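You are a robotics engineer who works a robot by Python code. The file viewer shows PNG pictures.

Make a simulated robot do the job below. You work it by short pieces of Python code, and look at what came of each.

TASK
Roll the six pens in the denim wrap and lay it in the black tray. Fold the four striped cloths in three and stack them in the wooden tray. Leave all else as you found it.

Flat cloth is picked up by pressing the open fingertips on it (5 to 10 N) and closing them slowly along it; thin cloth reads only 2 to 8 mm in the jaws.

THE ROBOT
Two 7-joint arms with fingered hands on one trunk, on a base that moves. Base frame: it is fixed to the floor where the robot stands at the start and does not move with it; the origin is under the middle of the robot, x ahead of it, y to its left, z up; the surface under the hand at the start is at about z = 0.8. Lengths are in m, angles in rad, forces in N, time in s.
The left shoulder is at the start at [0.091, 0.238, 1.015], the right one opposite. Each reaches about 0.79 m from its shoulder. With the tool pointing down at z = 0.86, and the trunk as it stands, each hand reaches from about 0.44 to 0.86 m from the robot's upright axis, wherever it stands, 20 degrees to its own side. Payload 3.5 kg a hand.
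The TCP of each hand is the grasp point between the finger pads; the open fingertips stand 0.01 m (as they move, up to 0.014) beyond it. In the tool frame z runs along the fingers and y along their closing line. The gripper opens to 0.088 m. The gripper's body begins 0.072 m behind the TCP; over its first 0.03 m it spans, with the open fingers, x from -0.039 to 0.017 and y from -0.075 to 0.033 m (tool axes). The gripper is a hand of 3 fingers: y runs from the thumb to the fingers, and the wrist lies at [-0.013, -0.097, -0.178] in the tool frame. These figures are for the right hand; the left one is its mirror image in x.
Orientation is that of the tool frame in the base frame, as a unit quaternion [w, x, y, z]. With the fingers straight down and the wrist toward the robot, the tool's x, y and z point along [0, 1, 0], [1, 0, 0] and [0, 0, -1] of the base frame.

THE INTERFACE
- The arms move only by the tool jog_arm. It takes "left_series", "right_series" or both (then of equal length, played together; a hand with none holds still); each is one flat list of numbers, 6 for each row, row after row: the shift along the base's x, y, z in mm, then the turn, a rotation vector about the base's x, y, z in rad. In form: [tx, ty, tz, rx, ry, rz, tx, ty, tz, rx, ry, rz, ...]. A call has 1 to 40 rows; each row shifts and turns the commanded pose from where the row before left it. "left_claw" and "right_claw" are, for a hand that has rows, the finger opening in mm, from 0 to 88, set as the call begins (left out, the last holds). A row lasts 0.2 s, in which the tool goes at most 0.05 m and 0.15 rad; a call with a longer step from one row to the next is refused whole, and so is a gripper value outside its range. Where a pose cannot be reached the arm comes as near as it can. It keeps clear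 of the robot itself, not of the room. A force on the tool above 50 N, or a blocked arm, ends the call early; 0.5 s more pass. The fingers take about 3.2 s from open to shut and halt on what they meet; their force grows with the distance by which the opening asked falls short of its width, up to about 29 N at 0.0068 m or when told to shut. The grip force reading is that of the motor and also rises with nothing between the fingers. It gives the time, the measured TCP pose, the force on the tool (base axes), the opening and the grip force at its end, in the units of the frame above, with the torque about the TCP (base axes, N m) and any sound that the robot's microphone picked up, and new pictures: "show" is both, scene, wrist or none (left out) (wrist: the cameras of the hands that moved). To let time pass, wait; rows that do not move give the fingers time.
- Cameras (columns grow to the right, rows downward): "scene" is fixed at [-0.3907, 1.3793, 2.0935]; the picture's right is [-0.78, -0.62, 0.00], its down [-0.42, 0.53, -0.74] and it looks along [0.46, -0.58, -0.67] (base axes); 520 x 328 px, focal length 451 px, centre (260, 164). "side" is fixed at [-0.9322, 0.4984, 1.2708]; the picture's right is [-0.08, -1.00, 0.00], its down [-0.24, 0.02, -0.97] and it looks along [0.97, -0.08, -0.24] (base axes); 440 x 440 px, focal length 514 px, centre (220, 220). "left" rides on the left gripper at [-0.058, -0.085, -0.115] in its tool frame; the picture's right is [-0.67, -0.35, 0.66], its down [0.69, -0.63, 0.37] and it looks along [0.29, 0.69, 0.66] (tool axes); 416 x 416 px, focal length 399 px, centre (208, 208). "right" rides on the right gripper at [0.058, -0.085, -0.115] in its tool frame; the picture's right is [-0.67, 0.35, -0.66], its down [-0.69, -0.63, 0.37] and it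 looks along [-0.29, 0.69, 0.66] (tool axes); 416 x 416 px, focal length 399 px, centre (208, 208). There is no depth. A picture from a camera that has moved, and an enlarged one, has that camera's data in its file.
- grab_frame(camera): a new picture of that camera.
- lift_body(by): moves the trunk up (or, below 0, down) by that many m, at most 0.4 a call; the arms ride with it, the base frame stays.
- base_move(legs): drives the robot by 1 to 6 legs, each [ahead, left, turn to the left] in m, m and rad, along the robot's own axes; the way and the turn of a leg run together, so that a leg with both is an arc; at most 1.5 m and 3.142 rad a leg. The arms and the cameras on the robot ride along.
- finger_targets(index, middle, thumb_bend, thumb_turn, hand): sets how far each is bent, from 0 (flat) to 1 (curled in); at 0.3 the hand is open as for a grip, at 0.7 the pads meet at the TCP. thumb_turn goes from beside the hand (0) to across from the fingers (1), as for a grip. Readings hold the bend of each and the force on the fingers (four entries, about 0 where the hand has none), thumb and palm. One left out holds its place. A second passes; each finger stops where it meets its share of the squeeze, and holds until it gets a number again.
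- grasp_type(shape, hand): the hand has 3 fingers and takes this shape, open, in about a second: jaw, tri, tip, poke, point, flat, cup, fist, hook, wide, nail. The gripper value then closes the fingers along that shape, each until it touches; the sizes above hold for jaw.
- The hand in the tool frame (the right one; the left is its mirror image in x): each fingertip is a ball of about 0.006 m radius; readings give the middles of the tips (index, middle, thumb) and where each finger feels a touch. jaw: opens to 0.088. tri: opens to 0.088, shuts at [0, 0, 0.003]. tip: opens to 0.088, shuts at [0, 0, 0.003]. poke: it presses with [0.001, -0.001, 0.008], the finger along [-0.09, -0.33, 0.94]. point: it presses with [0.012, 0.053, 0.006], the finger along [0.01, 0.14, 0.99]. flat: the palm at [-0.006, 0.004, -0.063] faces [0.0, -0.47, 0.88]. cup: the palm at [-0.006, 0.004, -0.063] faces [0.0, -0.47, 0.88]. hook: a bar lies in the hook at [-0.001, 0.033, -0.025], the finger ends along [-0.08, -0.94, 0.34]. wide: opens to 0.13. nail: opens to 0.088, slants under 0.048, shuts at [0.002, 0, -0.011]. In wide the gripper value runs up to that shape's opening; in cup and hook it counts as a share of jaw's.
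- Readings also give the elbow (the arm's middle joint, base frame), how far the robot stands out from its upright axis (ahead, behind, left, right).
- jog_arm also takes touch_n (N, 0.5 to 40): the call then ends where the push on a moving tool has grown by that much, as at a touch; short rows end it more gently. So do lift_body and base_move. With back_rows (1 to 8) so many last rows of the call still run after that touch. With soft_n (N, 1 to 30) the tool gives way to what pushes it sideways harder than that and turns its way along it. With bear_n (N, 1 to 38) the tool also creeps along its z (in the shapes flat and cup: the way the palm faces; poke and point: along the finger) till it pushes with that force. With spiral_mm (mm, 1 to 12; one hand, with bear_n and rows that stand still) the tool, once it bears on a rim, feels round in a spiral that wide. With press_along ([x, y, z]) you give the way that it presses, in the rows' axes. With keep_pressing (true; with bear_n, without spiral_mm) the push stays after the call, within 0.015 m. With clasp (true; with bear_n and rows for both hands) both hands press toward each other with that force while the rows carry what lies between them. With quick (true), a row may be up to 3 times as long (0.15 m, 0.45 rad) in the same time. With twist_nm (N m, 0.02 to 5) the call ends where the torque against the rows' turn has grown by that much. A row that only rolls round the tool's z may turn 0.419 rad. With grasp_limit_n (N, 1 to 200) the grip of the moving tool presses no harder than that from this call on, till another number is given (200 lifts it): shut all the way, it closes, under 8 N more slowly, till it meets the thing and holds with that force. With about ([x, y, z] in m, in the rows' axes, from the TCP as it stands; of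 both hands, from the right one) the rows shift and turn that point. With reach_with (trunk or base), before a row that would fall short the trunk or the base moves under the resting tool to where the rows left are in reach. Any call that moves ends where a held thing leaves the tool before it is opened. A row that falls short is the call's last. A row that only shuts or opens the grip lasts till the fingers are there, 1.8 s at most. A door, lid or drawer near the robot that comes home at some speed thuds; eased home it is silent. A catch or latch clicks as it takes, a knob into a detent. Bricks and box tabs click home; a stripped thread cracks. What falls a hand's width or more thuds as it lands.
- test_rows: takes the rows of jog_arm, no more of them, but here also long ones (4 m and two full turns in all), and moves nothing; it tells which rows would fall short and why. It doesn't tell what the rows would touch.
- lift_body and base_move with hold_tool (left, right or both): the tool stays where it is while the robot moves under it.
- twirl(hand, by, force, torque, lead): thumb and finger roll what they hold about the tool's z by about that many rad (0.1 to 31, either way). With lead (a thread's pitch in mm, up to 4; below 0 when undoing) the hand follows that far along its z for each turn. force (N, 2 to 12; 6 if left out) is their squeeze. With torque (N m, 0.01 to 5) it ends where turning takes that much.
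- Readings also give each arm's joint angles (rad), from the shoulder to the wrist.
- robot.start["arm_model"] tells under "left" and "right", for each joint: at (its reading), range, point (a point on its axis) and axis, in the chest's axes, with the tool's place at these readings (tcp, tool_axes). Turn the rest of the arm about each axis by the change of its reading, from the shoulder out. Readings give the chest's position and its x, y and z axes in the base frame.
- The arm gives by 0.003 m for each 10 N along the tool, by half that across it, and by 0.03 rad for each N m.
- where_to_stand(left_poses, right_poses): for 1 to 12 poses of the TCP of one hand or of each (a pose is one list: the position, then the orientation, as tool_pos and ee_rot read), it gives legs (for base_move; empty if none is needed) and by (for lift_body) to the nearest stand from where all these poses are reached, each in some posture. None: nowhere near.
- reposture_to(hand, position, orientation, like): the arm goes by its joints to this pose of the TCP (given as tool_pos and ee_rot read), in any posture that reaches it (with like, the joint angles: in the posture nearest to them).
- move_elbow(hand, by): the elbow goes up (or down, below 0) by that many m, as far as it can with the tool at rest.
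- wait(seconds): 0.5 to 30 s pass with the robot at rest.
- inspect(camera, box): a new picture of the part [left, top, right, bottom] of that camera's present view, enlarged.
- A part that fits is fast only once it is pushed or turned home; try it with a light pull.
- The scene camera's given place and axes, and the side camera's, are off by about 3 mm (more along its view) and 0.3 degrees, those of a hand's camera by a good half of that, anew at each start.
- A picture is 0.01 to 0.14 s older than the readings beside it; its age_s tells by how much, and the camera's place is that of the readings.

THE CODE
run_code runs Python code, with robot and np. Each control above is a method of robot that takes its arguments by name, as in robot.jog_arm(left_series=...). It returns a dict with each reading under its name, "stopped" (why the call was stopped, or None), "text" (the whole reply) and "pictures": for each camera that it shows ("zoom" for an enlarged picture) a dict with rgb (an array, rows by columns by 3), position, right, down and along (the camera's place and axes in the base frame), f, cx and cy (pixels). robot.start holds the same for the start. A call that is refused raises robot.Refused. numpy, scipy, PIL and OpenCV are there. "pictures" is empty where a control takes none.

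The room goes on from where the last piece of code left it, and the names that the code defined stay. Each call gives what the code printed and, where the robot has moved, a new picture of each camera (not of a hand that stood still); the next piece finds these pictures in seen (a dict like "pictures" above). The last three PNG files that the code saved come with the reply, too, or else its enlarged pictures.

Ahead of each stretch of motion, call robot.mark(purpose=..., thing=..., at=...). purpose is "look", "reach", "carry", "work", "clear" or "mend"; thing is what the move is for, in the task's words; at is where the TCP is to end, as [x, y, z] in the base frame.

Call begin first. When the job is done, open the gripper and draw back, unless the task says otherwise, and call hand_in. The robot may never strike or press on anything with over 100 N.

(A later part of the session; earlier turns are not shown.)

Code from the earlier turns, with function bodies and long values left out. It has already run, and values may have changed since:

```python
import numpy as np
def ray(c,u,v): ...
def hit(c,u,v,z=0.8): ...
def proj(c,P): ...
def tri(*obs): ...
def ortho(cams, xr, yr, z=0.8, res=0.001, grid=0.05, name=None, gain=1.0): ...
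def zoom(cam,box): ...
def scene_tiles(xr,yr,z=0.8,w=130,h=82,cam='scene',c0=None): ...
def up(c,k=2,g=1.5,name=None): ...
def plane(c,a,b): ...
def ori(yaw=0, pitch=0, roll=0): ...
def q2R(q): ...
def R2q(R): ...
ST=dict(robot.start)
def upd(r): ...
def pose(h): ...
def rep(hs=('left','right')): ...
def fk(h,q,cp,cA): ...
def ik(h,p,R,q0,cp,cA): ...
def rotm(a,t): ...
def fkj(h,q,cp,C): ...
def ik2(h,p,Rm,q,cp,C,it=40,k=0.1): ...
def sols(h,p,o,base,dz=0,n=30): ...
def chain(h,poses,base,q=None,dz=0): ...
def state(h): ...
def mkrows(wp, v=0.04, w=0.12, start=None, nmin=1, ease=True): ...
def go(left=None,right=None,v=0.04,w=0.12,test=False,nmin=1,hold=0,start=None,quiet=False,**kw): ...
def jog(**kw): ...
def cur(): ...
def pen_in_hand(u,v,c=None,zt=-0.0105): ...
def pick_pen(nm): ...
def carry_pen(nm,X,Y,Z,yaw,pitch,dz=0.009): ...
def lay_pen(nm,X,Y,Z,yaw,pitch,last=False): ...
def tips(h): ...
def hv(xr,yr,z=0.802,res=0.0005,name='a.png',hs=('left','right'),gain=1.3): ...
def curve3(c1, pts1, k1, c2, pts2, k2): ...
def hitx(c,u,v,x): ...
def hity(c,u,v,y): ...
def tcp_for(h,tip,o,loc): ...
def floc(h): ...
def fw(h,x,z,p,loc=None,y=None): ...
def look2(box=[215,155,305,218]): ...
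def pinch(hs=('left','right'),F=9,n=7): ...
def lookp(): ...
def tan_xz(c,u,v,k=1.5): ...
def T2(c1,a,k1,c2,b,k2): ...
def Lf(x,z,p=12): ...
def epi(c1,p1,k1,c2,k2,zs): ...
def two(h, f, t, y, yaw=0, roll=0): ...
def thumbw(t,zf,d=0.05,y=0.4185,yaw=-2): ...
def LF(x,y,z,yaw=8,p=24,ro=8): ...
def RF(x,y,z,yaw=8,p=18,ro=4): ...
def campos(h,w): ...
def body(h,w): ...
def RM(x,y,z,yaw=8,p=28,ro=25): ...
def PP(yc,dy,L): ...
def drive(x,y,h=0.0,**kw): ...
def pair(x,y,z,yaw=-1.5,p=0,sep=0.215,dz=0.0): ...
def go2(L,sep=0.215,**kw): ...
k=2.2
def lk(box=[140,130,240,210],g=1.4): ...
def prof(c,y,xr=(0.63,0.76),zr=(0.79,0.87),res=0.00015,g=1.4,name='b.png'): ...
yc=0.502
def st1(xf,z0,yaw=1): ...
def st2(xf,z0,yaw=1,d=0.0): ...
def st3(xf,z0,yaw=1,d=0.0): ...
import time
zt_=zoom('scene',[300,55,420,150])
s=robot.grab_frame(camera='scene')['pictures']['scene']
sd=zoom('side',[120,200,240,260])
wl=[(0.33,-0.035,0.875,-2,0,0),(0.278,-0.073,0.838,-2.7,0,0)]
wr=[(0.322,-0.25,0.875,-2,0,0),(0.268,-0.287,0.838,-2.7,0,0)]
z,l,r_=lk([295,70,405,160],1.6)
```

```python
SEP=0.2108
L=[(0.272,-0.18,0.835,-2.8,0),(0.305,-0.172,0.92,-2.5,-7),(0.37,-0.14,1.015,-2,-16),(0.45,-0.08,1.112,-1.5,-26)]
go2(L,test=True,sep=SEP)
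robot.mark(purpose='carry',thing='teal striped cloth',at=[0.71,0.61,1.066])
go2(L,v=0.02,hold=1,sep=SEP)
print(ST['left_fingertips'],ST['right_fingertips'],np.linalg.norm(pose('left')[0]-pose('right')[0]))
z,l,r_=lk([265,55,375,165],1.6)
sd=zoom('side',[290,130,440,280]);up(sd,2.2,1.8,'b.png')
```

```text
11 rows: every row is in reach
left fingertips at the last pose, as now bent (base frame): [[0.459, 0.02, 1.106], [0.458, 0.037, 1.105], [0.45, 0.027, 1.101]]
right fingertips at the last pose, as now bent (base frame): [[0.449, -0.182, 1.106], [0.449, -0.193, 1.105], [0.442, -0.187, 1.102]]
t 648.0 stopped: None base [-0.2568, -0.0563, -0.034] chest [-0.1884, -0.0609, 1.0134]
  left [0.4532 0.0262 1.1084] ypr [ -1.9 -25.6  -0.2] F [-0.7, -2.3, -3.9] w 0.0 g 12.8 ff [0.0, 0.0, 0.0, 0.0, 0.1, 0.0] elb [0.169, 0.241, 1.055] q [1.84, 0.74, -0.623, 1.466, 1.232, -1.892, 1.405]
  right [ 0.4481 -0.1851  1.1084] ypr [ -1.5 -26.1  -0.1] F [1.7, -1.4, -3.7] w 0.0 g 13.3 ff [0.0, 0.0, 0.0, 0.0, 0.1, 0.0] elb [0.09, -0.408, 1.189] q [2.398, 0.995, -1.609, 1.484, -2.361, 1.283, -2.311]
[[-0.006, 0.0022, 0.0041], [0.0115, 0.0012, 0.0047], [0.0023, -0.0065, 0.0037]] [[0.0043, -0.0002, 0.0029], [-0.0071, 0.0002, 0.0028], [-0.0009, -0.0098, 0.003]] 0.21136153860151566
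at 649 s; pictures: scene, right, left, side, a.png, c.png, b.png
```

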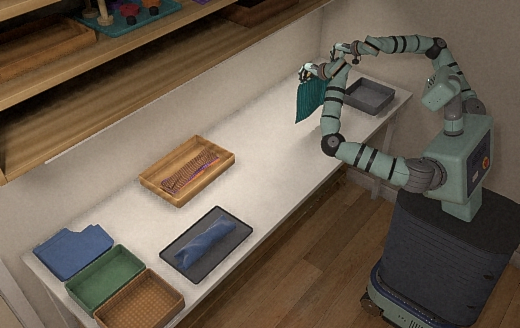

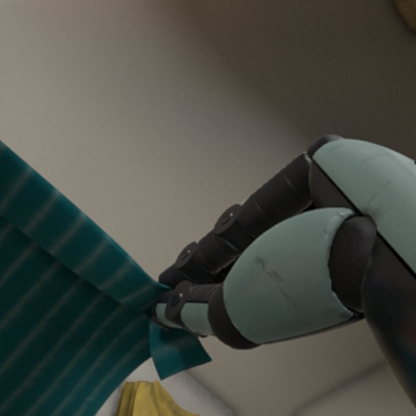

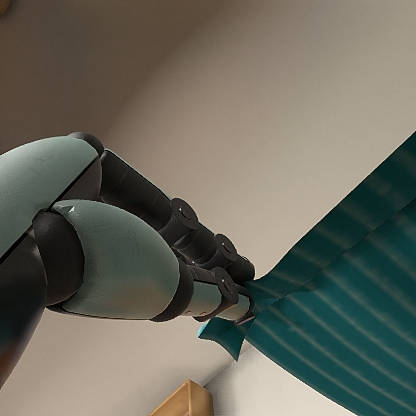

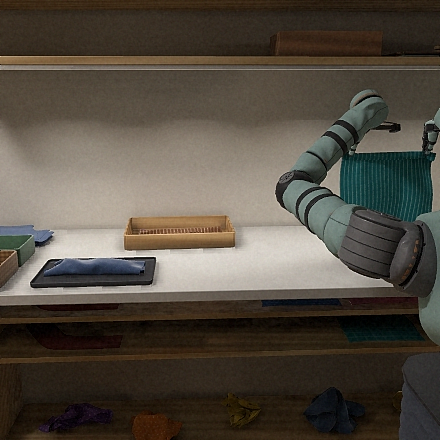

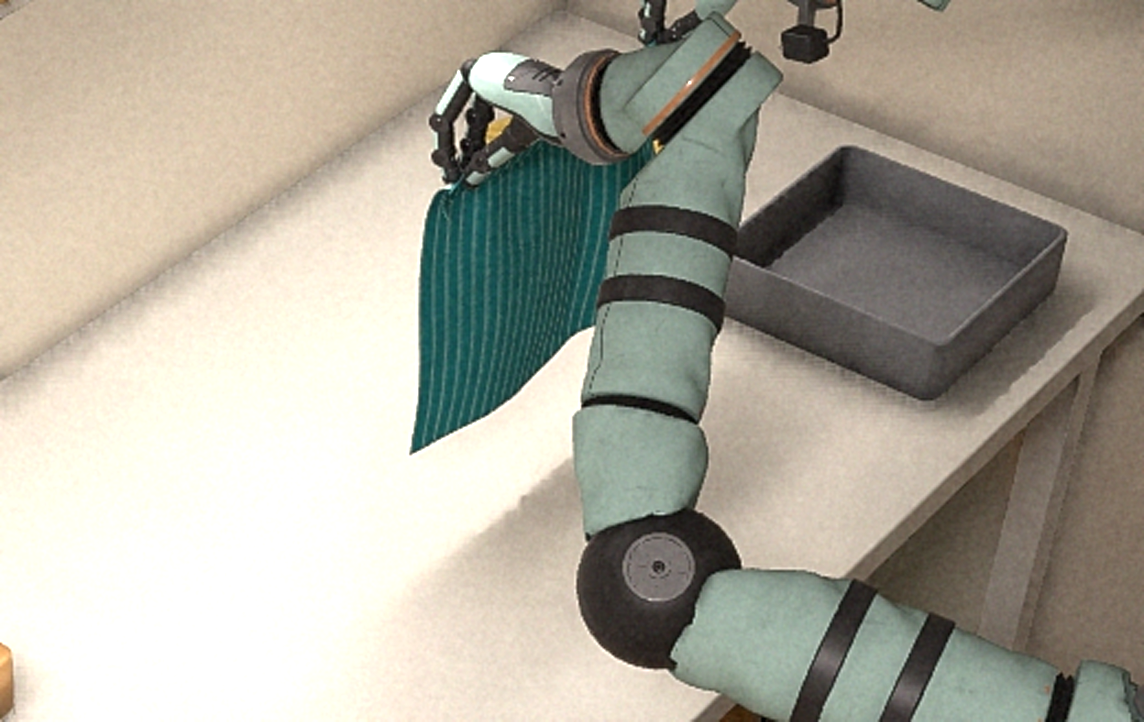

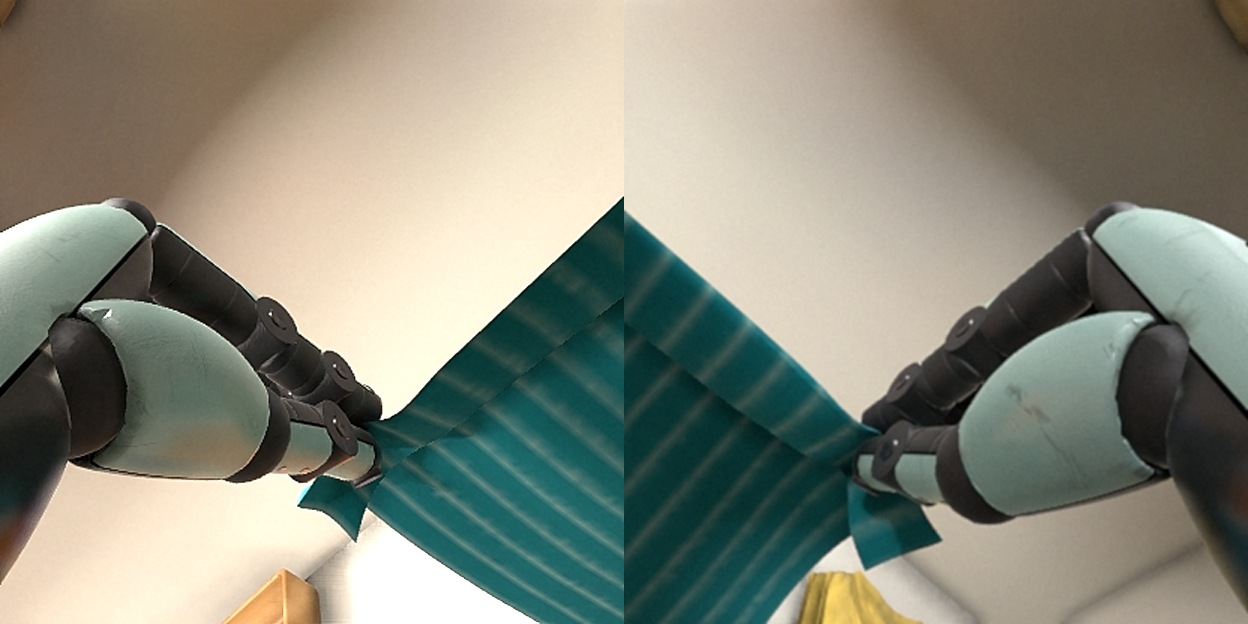

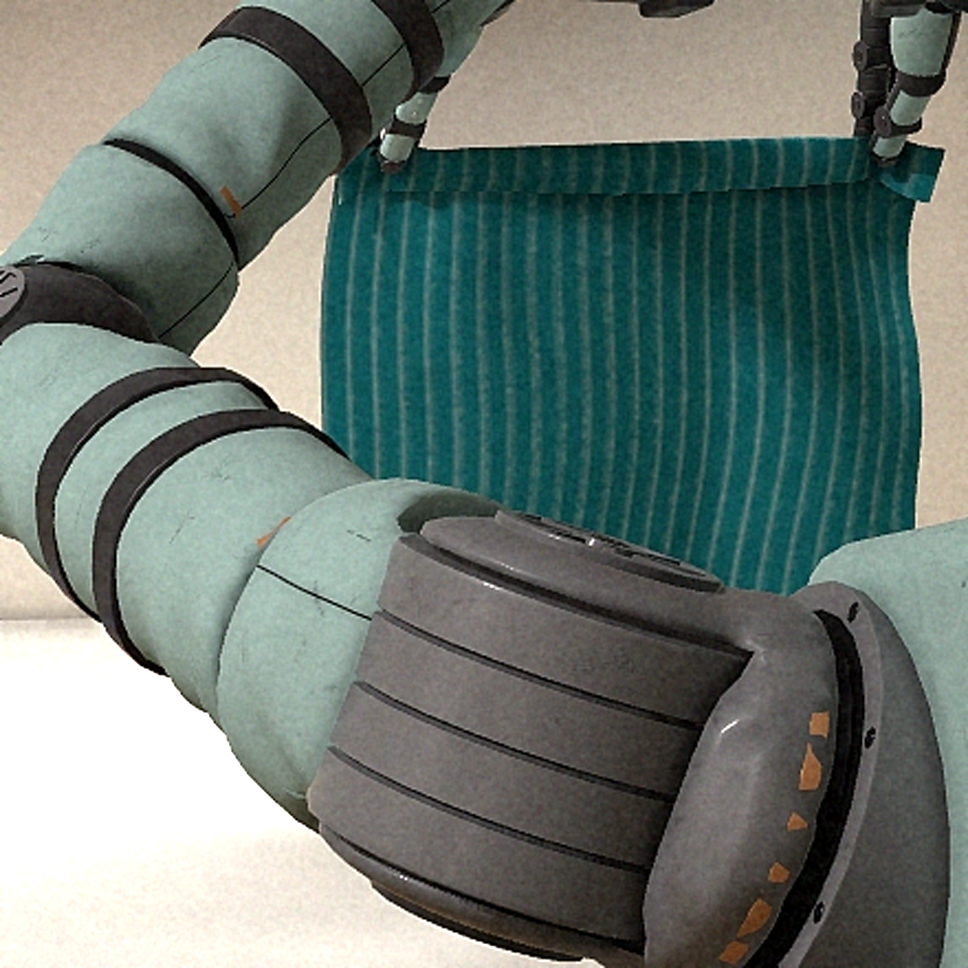

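```python
drive(-0.02,0.495)
time.sleep(1.5)
z=zoom('scene',[145,95,235,195]);up(z,2.2,1.9,'a.png')
```

```text
t 652.9 stopped: None base [-0.0383, 0.4884, 0.02] chest [0.0327, 0.4946, 1.0133]
  left [0.6693 0.6153 1.107 ] ypr [  1.7 -25.8  -0.1] F [-0.4, -2.7, -2.0] w 0.0 g 13.4 ff [0.0, 0.0, 0.0, 0.1, 0.0, 0.1] elb [0.373, 0.814, 1.054] q [1.838, 0.738, -0.628, 1.47, 1.222, -1.895, 1.415]
  right [0.6745 0.4039 1.108 ] ypr [  1.5 -26.1  -0.1] F [-0.5, 1.0, -2.7] w 0.0 g 13.2 ff [0.0, 0.0, 0.1, 0.0, 0.1, 0.0] elb [0.328, 0.162, 1.189] q [2.4, 0.995, -1.609, 1.487, -2.361, 1.283, -2.309]
at 654 s; pictures: scene, right, left, side, a.png
```

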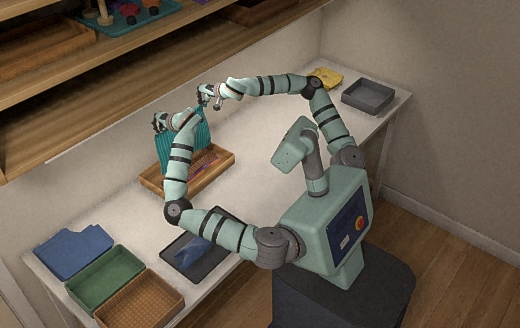

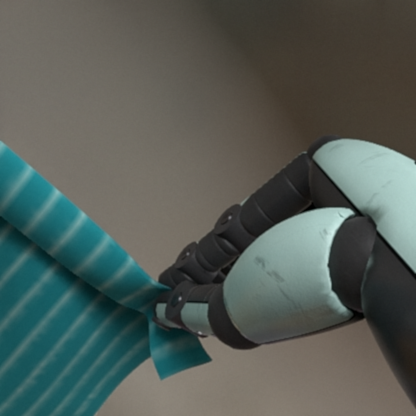

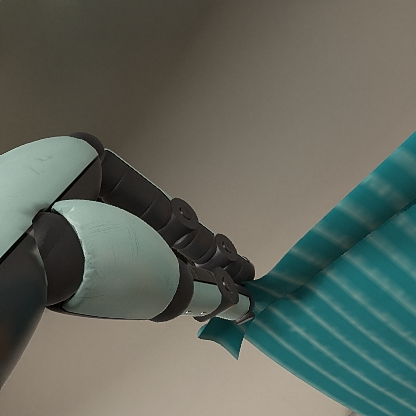

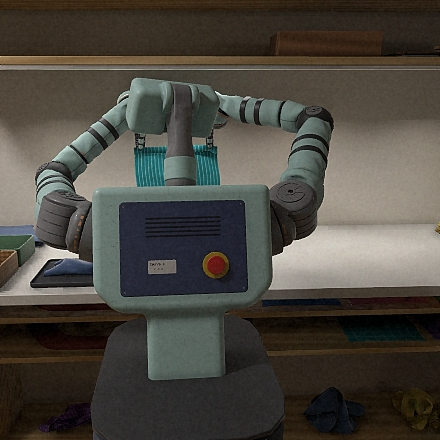

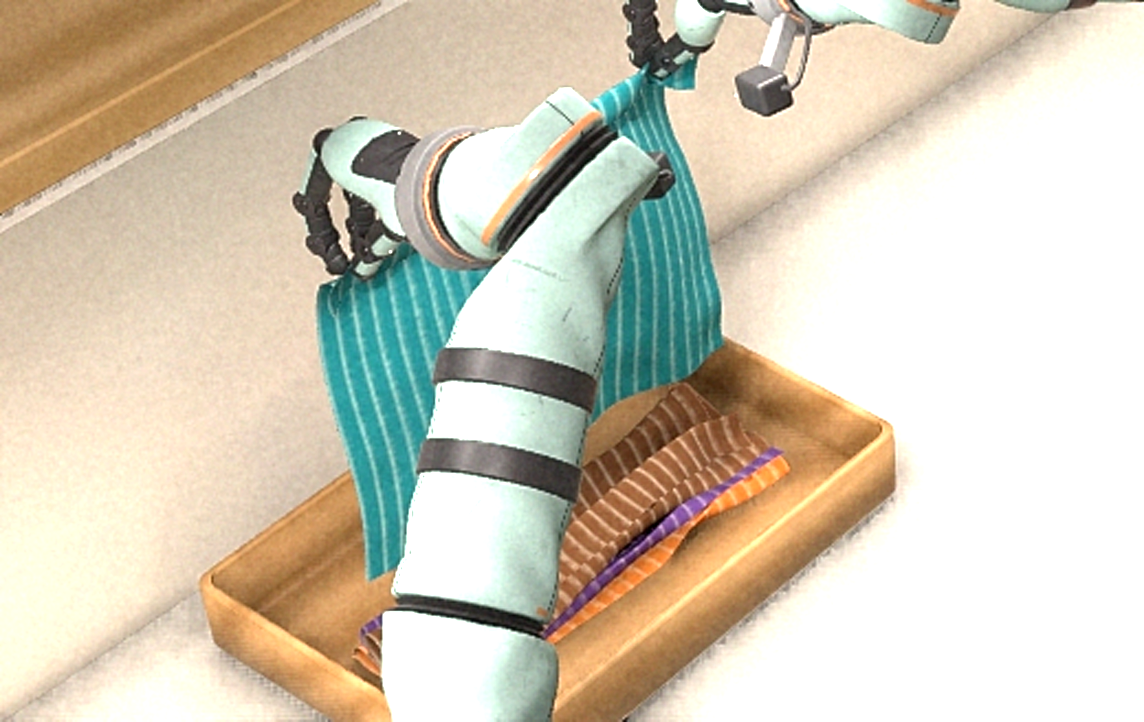

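```python
print([hit(z,p[0]/k,p[1]/k,0.887).round(3)[:2].tolist() for p in [(724,345),(680,380),(630,398),(592,425),(395,568),(368,580)]])
xf,z0=0.706,0.837
A=[(0.708,yc,z0+0.23,1,-22),(xf-0.005,yc,z0+0.215,1,-21),(xf-0.036,yc,z0+0.19,1,-19),(xf-0.064,yc,z0+0.164,1,-15)]
B=[(xf-0.053,yc,z0+0.152,1,-13),(xf-0.018,yc,z0+0.117,1,-7),(xf+0.017,yc,z0+0.081,1,-2)]
C=[(xf+0.014,yc,z0+0.064,1,0),(xf-0.011,yc,z0+0.046,1,9),(xf-0.036,yc,z0+0.033,1,19),(xf-0.035,yc,z0+0.02,1,19)]
go2(A+B+C,test=True,sep=SEP);
```

```text
[[0.674, 0.372], [0.672, 0.411], [0.684, 0.44], [0.684, 0.47], [0.684, 0.619], [0.688, 0.635]]
12 rows: every row is in reach
left fingertips at the last pose, as now bent (base frame): [[0.669, 0.6, 0.853], [0.668, 0.617, 0.853], [0.661, 0.608, 0.855]]
right fingertips at the last pose, as now bent (base frame): [[0.671, 0.4, 0.854], [0.67, 0.389, 0.854], [0.663, 0.395, 0.857]]
at 654 s; pictures: scene, side
```

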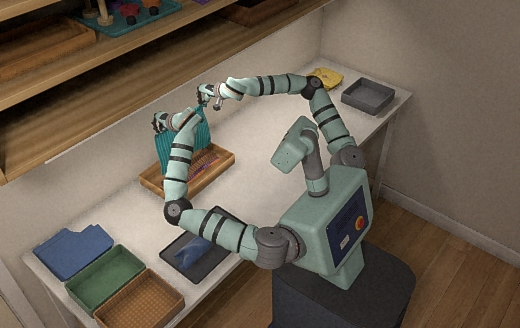

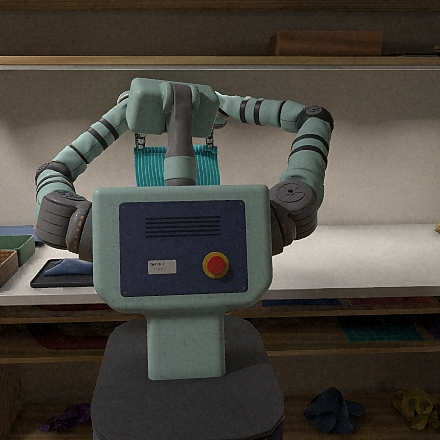

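```python
yc=0.504
robot.mark(purpose='work',thing='teal striped cloth: fold in three on the stack',at=[0.67,0.61,0.857])
SEP=0.210
go2([(0.70,yc,1.09,1,-24),(0.709,yc,z0+0.229,1,-22)],v=0.009,hold=1,quiet=True,sep=SEP)
go2([(xf-0.004,yc,z0+0.214,1,-21),(xf-0.036,yc,z0+0.189,1,-19),(xf-0.064,yc,z0+0.164,1,-15)],v=0.009,sep=SEP)
z=zoom('scene',[145,115,235,200]);up(z,2.2,1.8,'a.png')
z3=zoom('scene',[160,168,186,194]);up(z3,2,1.8,'b.png')
```

```text
t 659.0 stopped: None base [-0.0384, 0.4883, 0.02] chest [0.0323, 0.4938, 1.0134]
  left [0.6403 0.6082 1.0013] ypr [  0.8 -14.9   0.1] F [1.1, -0.3, -0.1] w 0.0 g 12.7 ff [0.0, 0.0, 0.0, 0.0, 0.1, 0.0] elb [0.37, 0.83, 1.003] q [1.66, 0.744, -0.653, 1.625, 1.34, -2.0, 1.56]
  right [0.6439 0.3985 1.001 ] ypr [  1.  -15.2   0.1] F [0.9, -0.9, -2.0] w 0.0 g 13.2 ff [0.1, 0.0, 0.0, 0.0, 0.0, 0.0] elb [0.337, 0.145, 1.162] q [2.283, 1.033, -1.646, 1.663, -2.349, 1.309, -2.203]
at 660 s; pictures: scene, right, left, side, a.png, b.png
```

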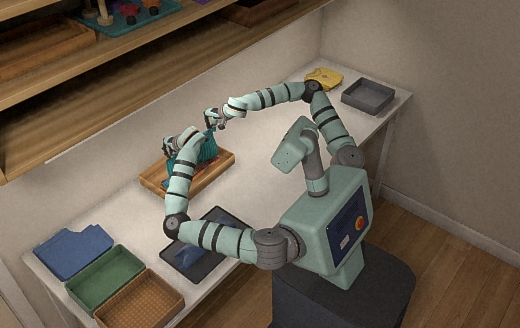

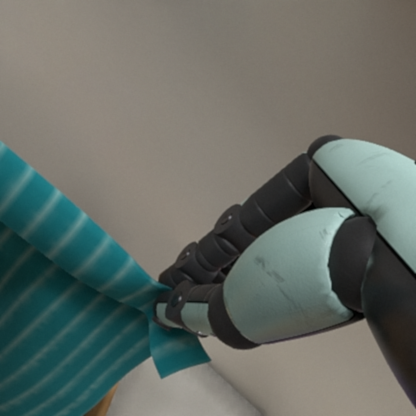

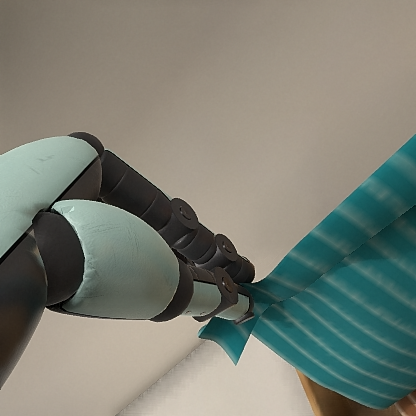

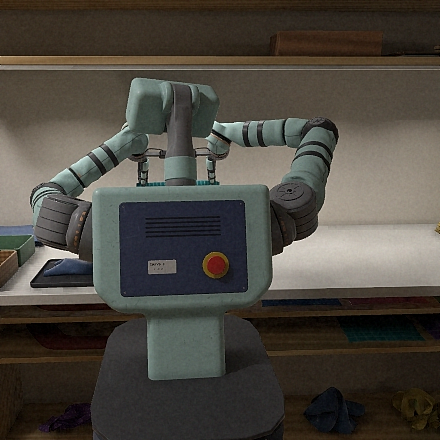

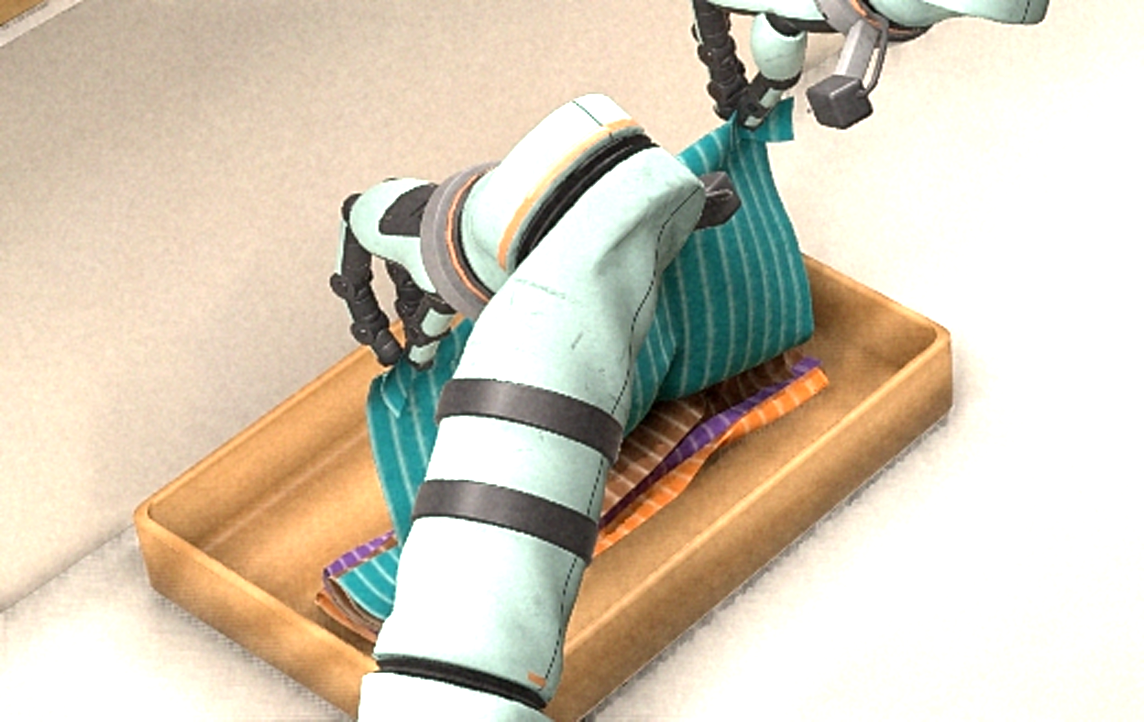

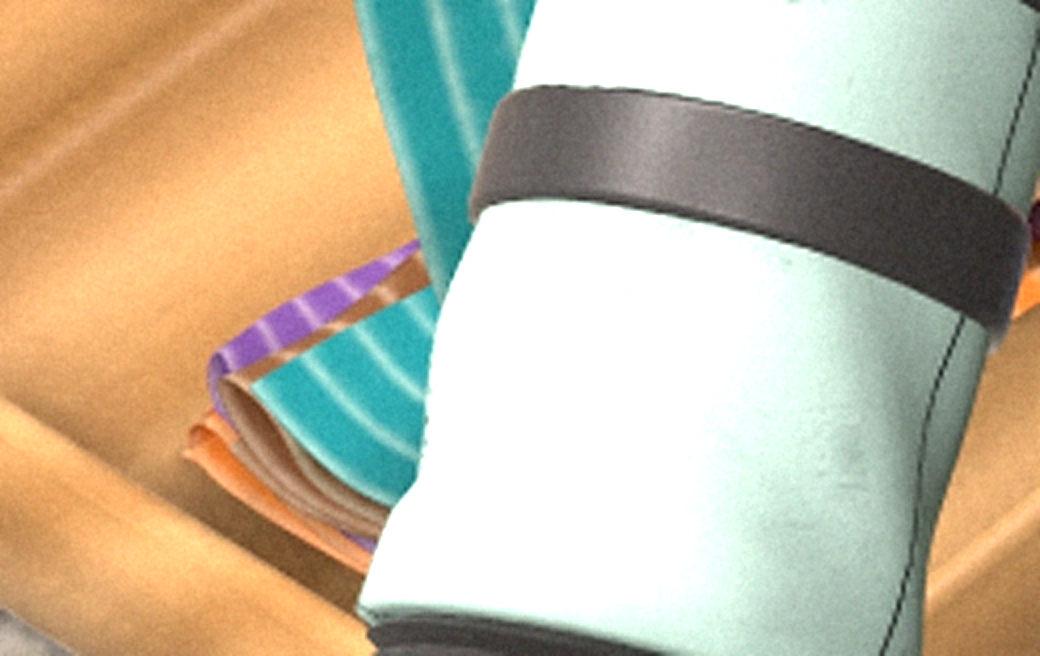

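```python
go2([(xf-0.064,yc,z0+0.164,1,-15)],nmin=2,hold=2,sep=0.204)
z=zoom('scene',[145,115,235,200]);up(z,2.2,1.8,'a.png')
z2=zoom('scene',[185,138,221,174]);up(z2,2,2.0,'b.png')
```

```text
t 661.9 stopped: None base [-0.0384, 0.4883, 0.02] chest [0.0323, 0.4939, 1.0134]
  left [0.6403 0.607  1.0008] ypr [  0.8 -14.9   0.1] F [0.3, -0.2, -0.8] w 0.0 g 12.7 ff [0.0, 0.0, 0.1, 0.0, 0.1, 0.0] elb [0.37, 0.829, 1.003] q [1.66, 0.74, -0.654, 1.623, 1.339, -2.002, 1.562]
  right [0.6438 0.4023 1.001 ] ypr [  1.1 -14.7  -0.1] F [0.1, -3.1, -0.3] w 0.0 g 13.4 ff [0.1, 0.0, 0.0, 0.1, 0.0, 0.0] elb [0.339, 0.149, 1.163] q [2.288, 1.018, -1.648, 1.649, -2.339, 1.318, -2.213]
at 662 s; pictures: scene, right, side, a.png, b.png
```

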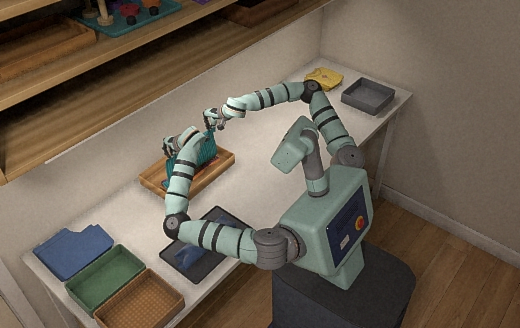

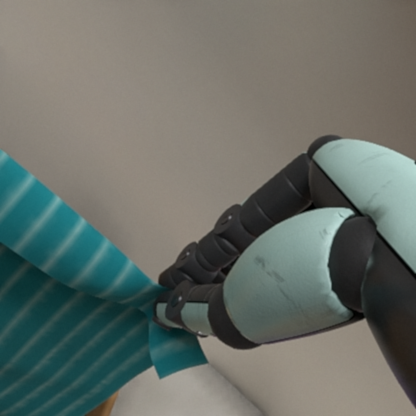

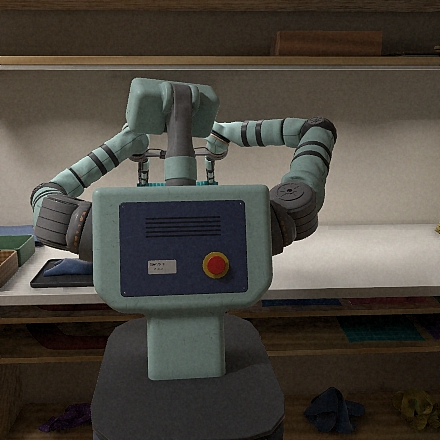

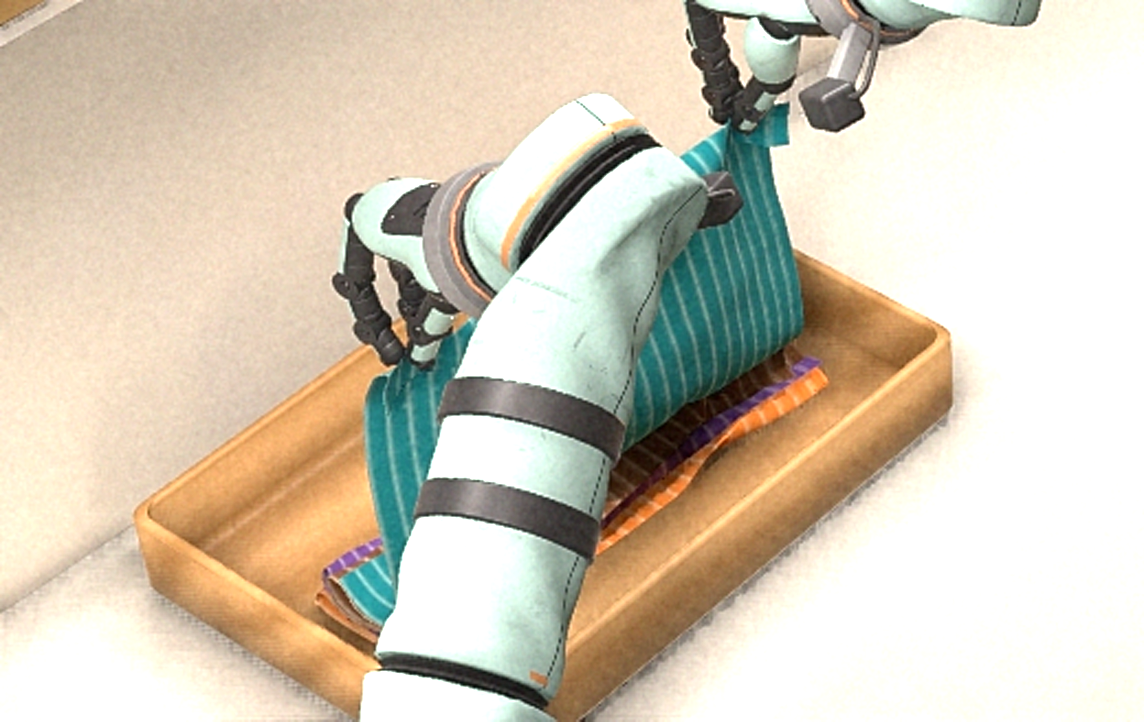

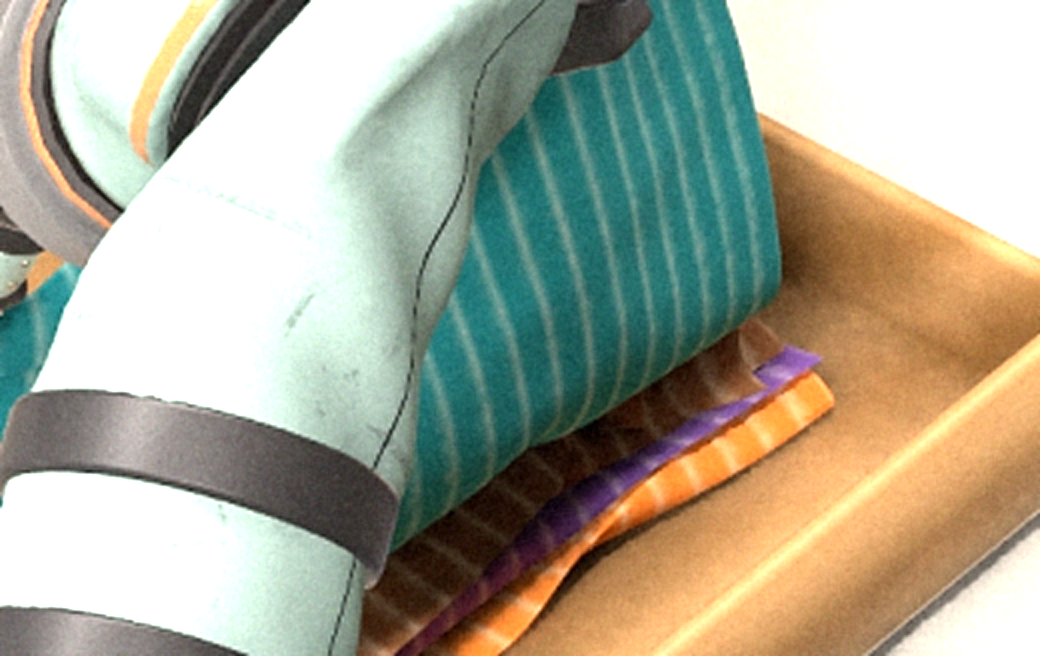

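```python
P=[pair(xf-0.055,yc,z0+0.150,1,-13,0.204),pair(xf-0.02,yc,z0+0.115,1,-7,0.206),pair(xf+0.016,yc,z0+0.080,1,-2,0.210)]
go(left=[p[0] for p in P],right=[p[1] for p in P],v=0.01)
z,l,r_=lk(g=1.6)
im=ortho(z,(0.60,0.80),(0.33,0.67),z=0.842,res=0.0004,name='b.png',gain=1.5,grid=0.02)
```

```text
t 665.0 stopped: None base [-0.0384, 0.4883, 0.02] chest [0.033, 0.4938, 1.0134]
  left [0.7203 0.608  0.9169] ypr [ 1.1 -2.1 -0.3] F [0.4, -1.1, 0.7] w 0.0 g 12.9 ff [0.0, 0.0, 0.0, 0.0, 0.0, 0.1] elb [0.384, 0.768, 0.998] q [1.714, 0.539, -0.691, 1.005, 1.244, -1.695, 1.162]
  right [0.7242 0.3992 0.9171] ypr [ 1.  -2.2  0.2] F [1.7, 0.2, -0.1] w 0.0 g 12.7 ff [0.1, 0.0, 0.0, 0.0, 0.0, 0.0] elb [0.383, 0.213, 1.101] q [2.089, 0.745, -1.616, 1.047, -2.049, 1.199, -2.594]
at 666 s; pictures: scene, right, left, side, a.png, c.png, b.png
```

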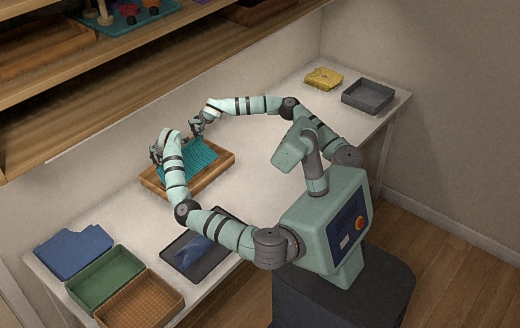

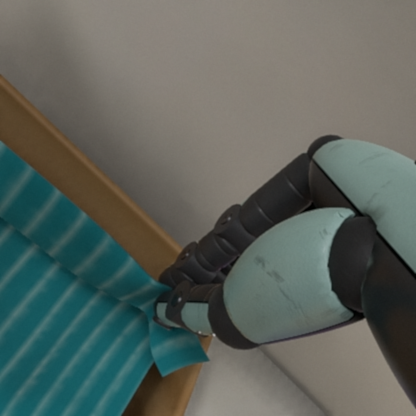

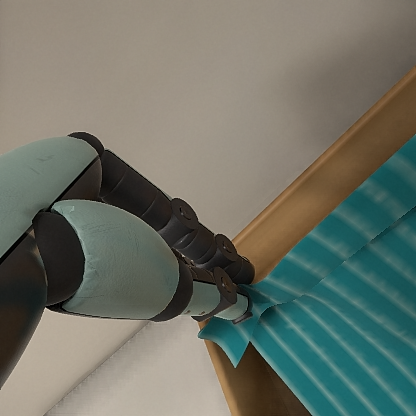

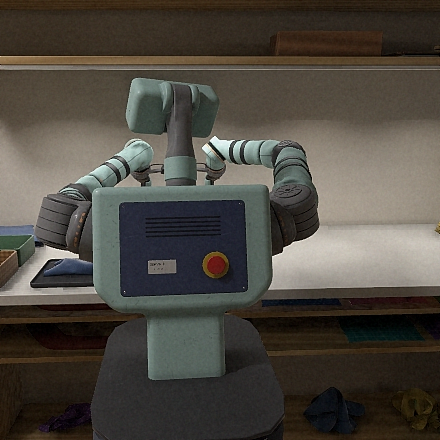

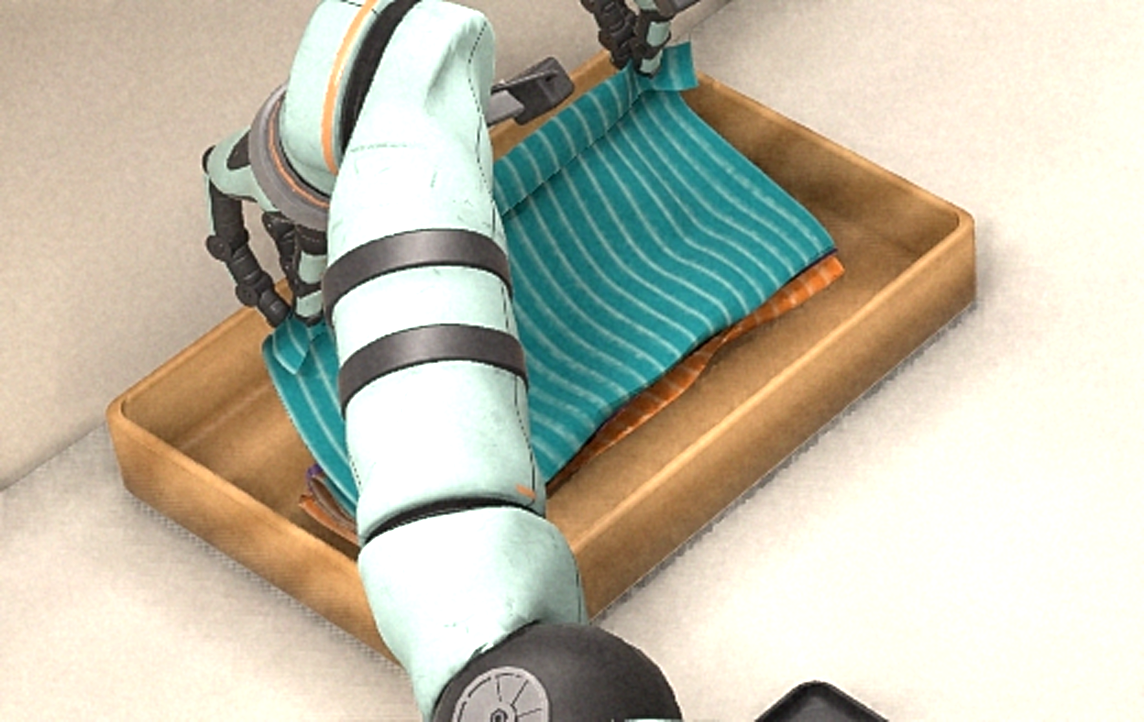

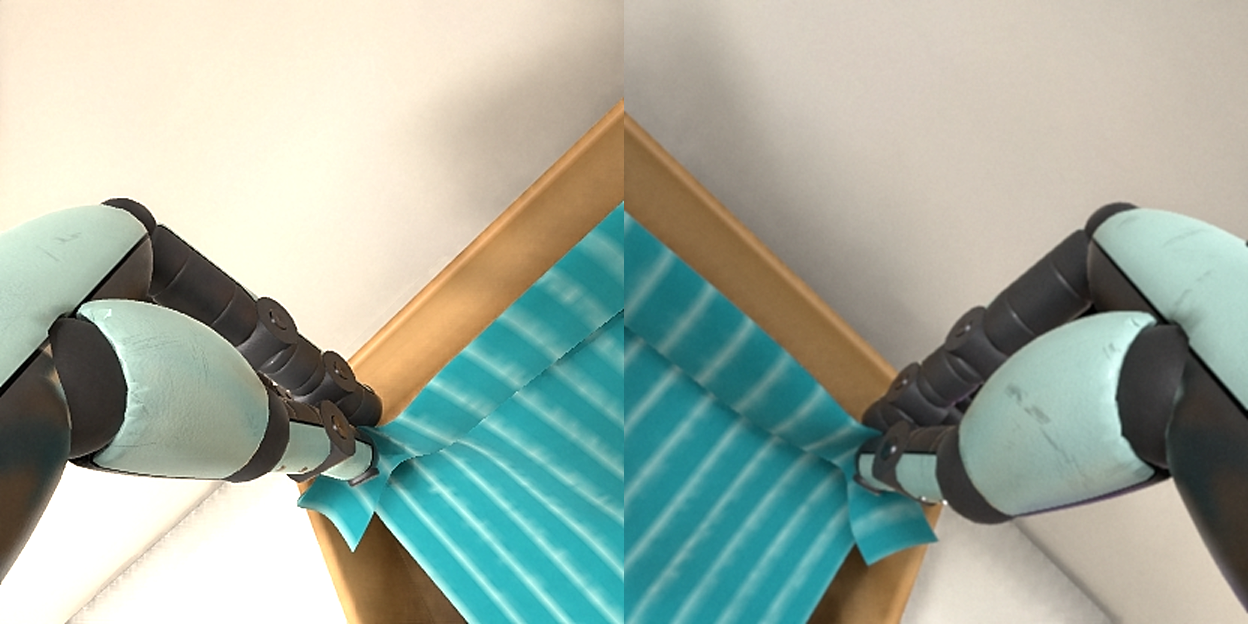

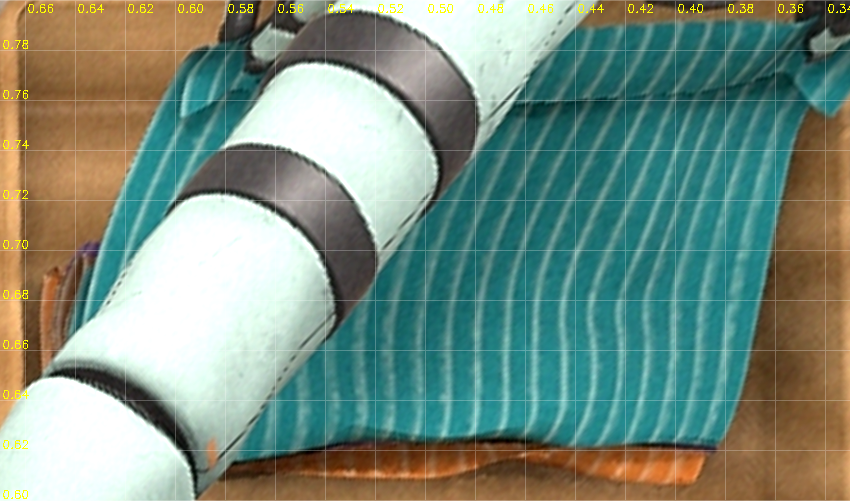

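```python
go2([(xf+0.014,yc,z0+0.06,1,0),(xf-0.011,yc,z0+0.044,1,9),(xf-0.036,yc,z0+0.032,1,19)],v=0.008,w=0.06,sep=0.212)
z,l,r_=lk(g=1.6)
hv((0.60,0.76),(0.34,0.66),z=0.846,res=0.0005,name='b.png',gain=1.7)
```

```text
t 672.0 stopped: None base [-0.0384, 0.4883, 0.02] chest [0.033, 0.4938, 1.0133]
  left [0.6687 0.6096 0.869 ] ypr [ 1.  19.3  0.3] F [1.1, -3.3, -1.6] w 0.0 g 13.0 ff [0.0, 0.0, 0.1, 0.0, 0.0, 0.0] elb [0.386, 0.749, 0.992] q [1.71, 0.471, -0.648, 0.857, 1.545, -2.026, 1.229]
  right [0.6717 0.3985 0.8691] ypr [ 1.1 18.9  0. ] F [1.3, -0.4, -1.1] w 0.0 g 13.3 ff [0.1, 0.0, 0.0, 0.0, 0.0, 0.0] elb [0.39, 0.23, 1.086] q [2.056, 0.674, -1.641, 0.92, -1.838, 1.471, -2.878]
at 672 s; pictures: scene, right, left, side, a.png, c.png, b.png
```

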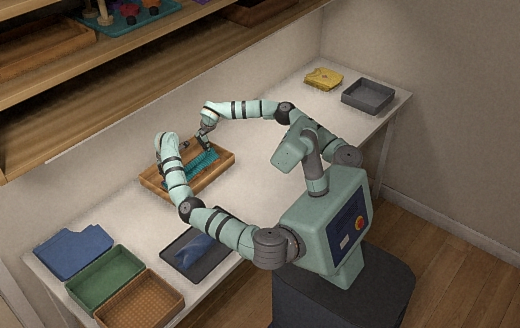

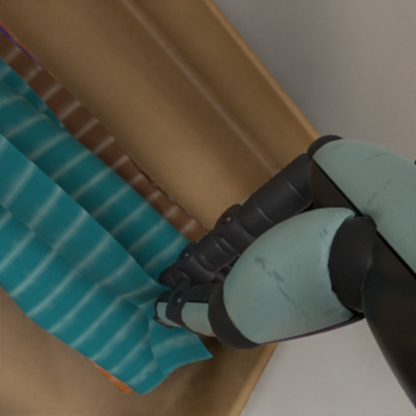

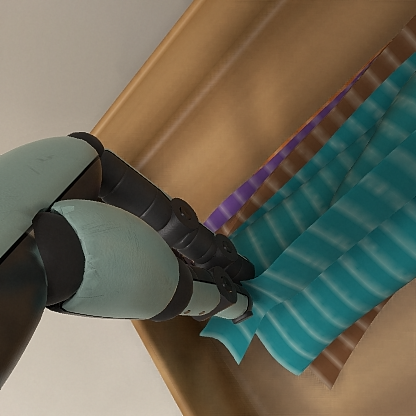

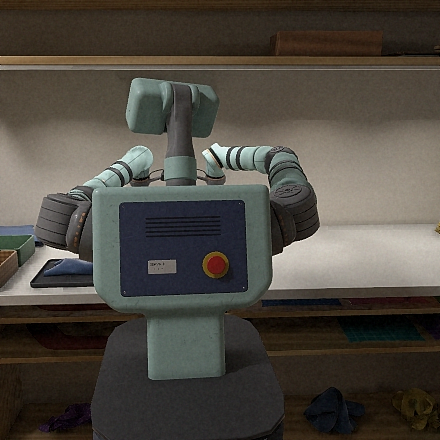

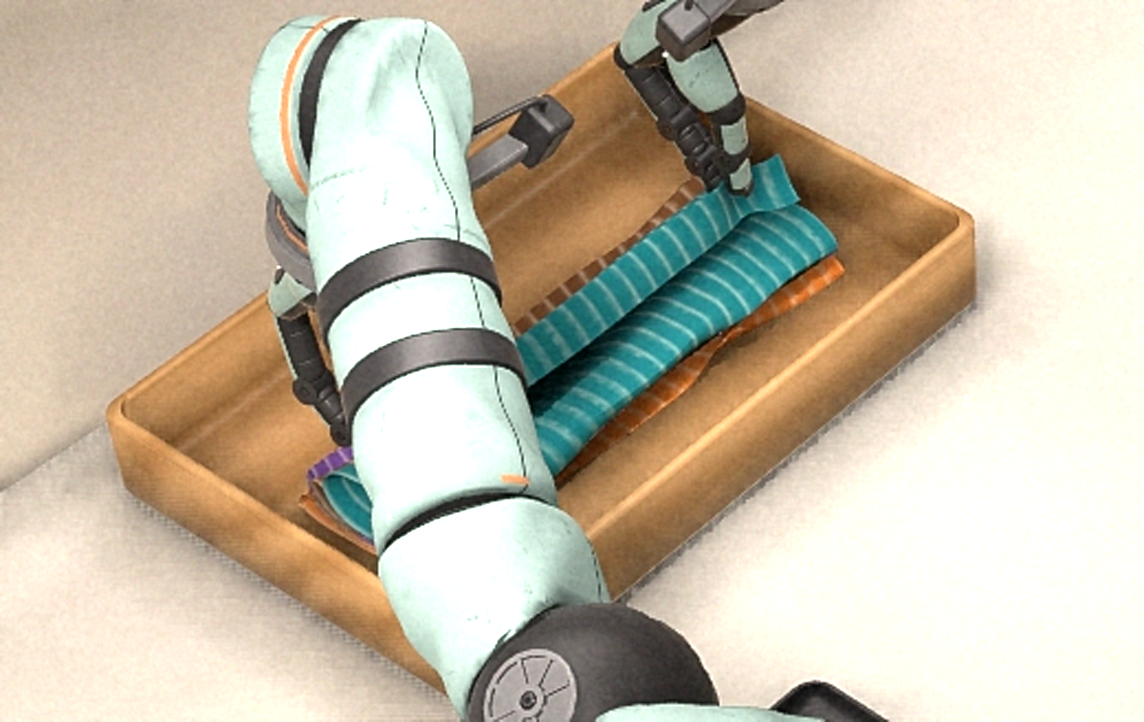

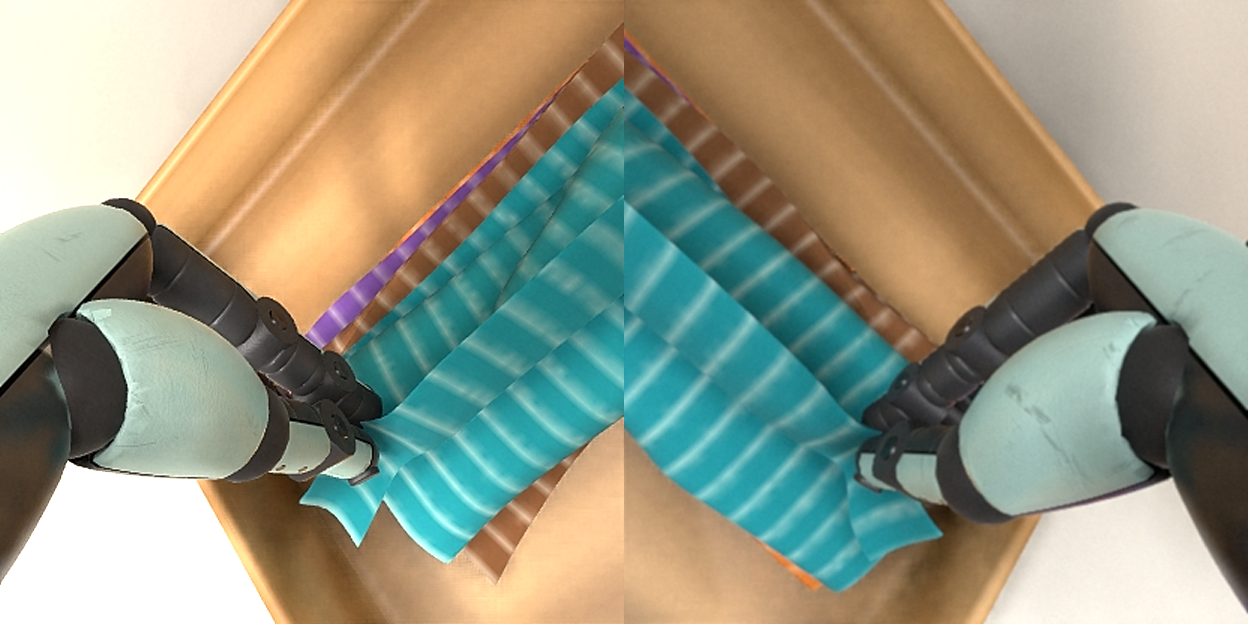

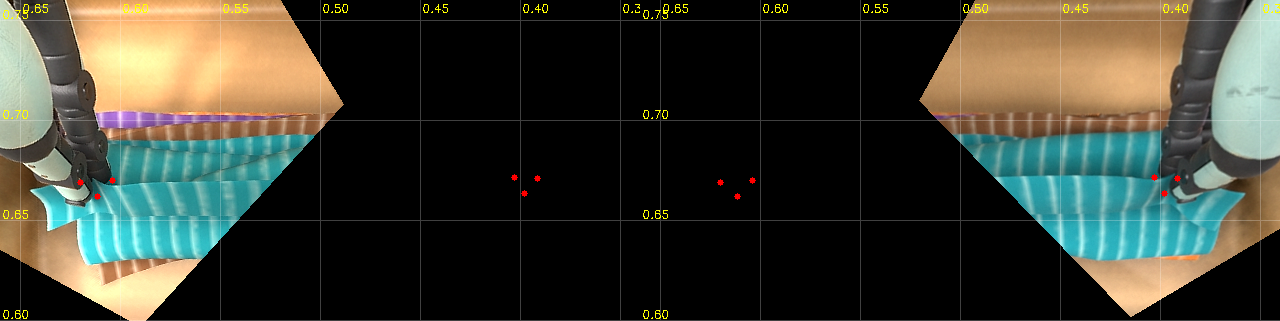

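```python
go2([(0.673,yc,0.853,1,19)],v=0.005,quiet=True,sep=0.212)
robot.mark(purpose='work',thing='teal striped cloth: let go and smooth the top layer',at=[0.668,0.61,0.83])
jog(left_series=[0.]*6*3,right_series=[0.]*6*3,left_claw=13,right_claw=13)
go2([(0.671,yc,0.855,1,-3)],w=0.08,sep=0.212)
print(tips('left').round(4),tips('right').round(4))
z,l,r_=lk(g=1.6)
hv((0.60,0.76),(0.34,0.66),z=0.849,res=0.0005,name='b.png',gain=1.7)
```

```text
t 674.8 stopped: None base [-0.0384, 0.4883, 0.02] chest [0.033, 0.4939, 1.0133]
  left [0.6712 0.6112 0.8534] ypr [ 0.9 19.  -0.2] F [-0.7, -0.1, 1.1] w 0.0141 g 0.1 ff [0.0, 0.0, 0.1, 0.0, 0.0, 0.1] elb [0.385, 0.751, 0.983] q [1.684, 0.468, -0.651, 0.857, 1.511, -1.977, 1.201]
  right [0.6753 0.3972 0.8528] ypr [ 1.  19.1  0. ] F [0.0, -0.9, -0.6] w 0.0111 g 0.1 ff [0.0, 0.0, 0.0, 0.0, 0.0, 0.1] elb [0.392, 0.233, 1.076] q [2.026, 0.658, -1.641, 0.895, -1.838, 1.445, -2.878]
t 676.6 stopped: None base [-0.0383, 0.4883, 0.02] chest [0.0323, 0.494, 1.0142]
  left [0.668  0.61   0.8548] ypr [ 0.9 -3.3 -0.1] F [-0.1, -0.7, 0.3] w 0.0141 g 0.1 ff [0.0, 0.1, 0.0, 0.1, 0.1, 0.0] elb [0.364, 0.816, 0.941] q [1.484, 0.639, -0.719, 1.41, 1.204, -1.759, 1.386]
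  right [0.6714 0.3987 0.8548] ypr [ 1.1 -2.6 -0. ] F [0.1, -2.6, -1.3] w 0.0111 g 0.0 ff [0.0, 0.0, 0.0, 0.1, 0.0, 0.0] elb [0.376, 0.172, 1.091] q [2.032, 0.869, -1.677, 1.431, -2.253, 1.155, -2.246]
[[0.6819 0.6051 0.8524]
 [0.682  0.6188 0.8527]
 [0.6549 0.6094 0.8521]] [[0.6842 0.4039 0.8511]
 [0.6847 0.3906 0.8525]
 [0.6587 0.399  0.8509]]
at 677 s; pictures: scene, right, left, side, a.png, c.png, b.png
```

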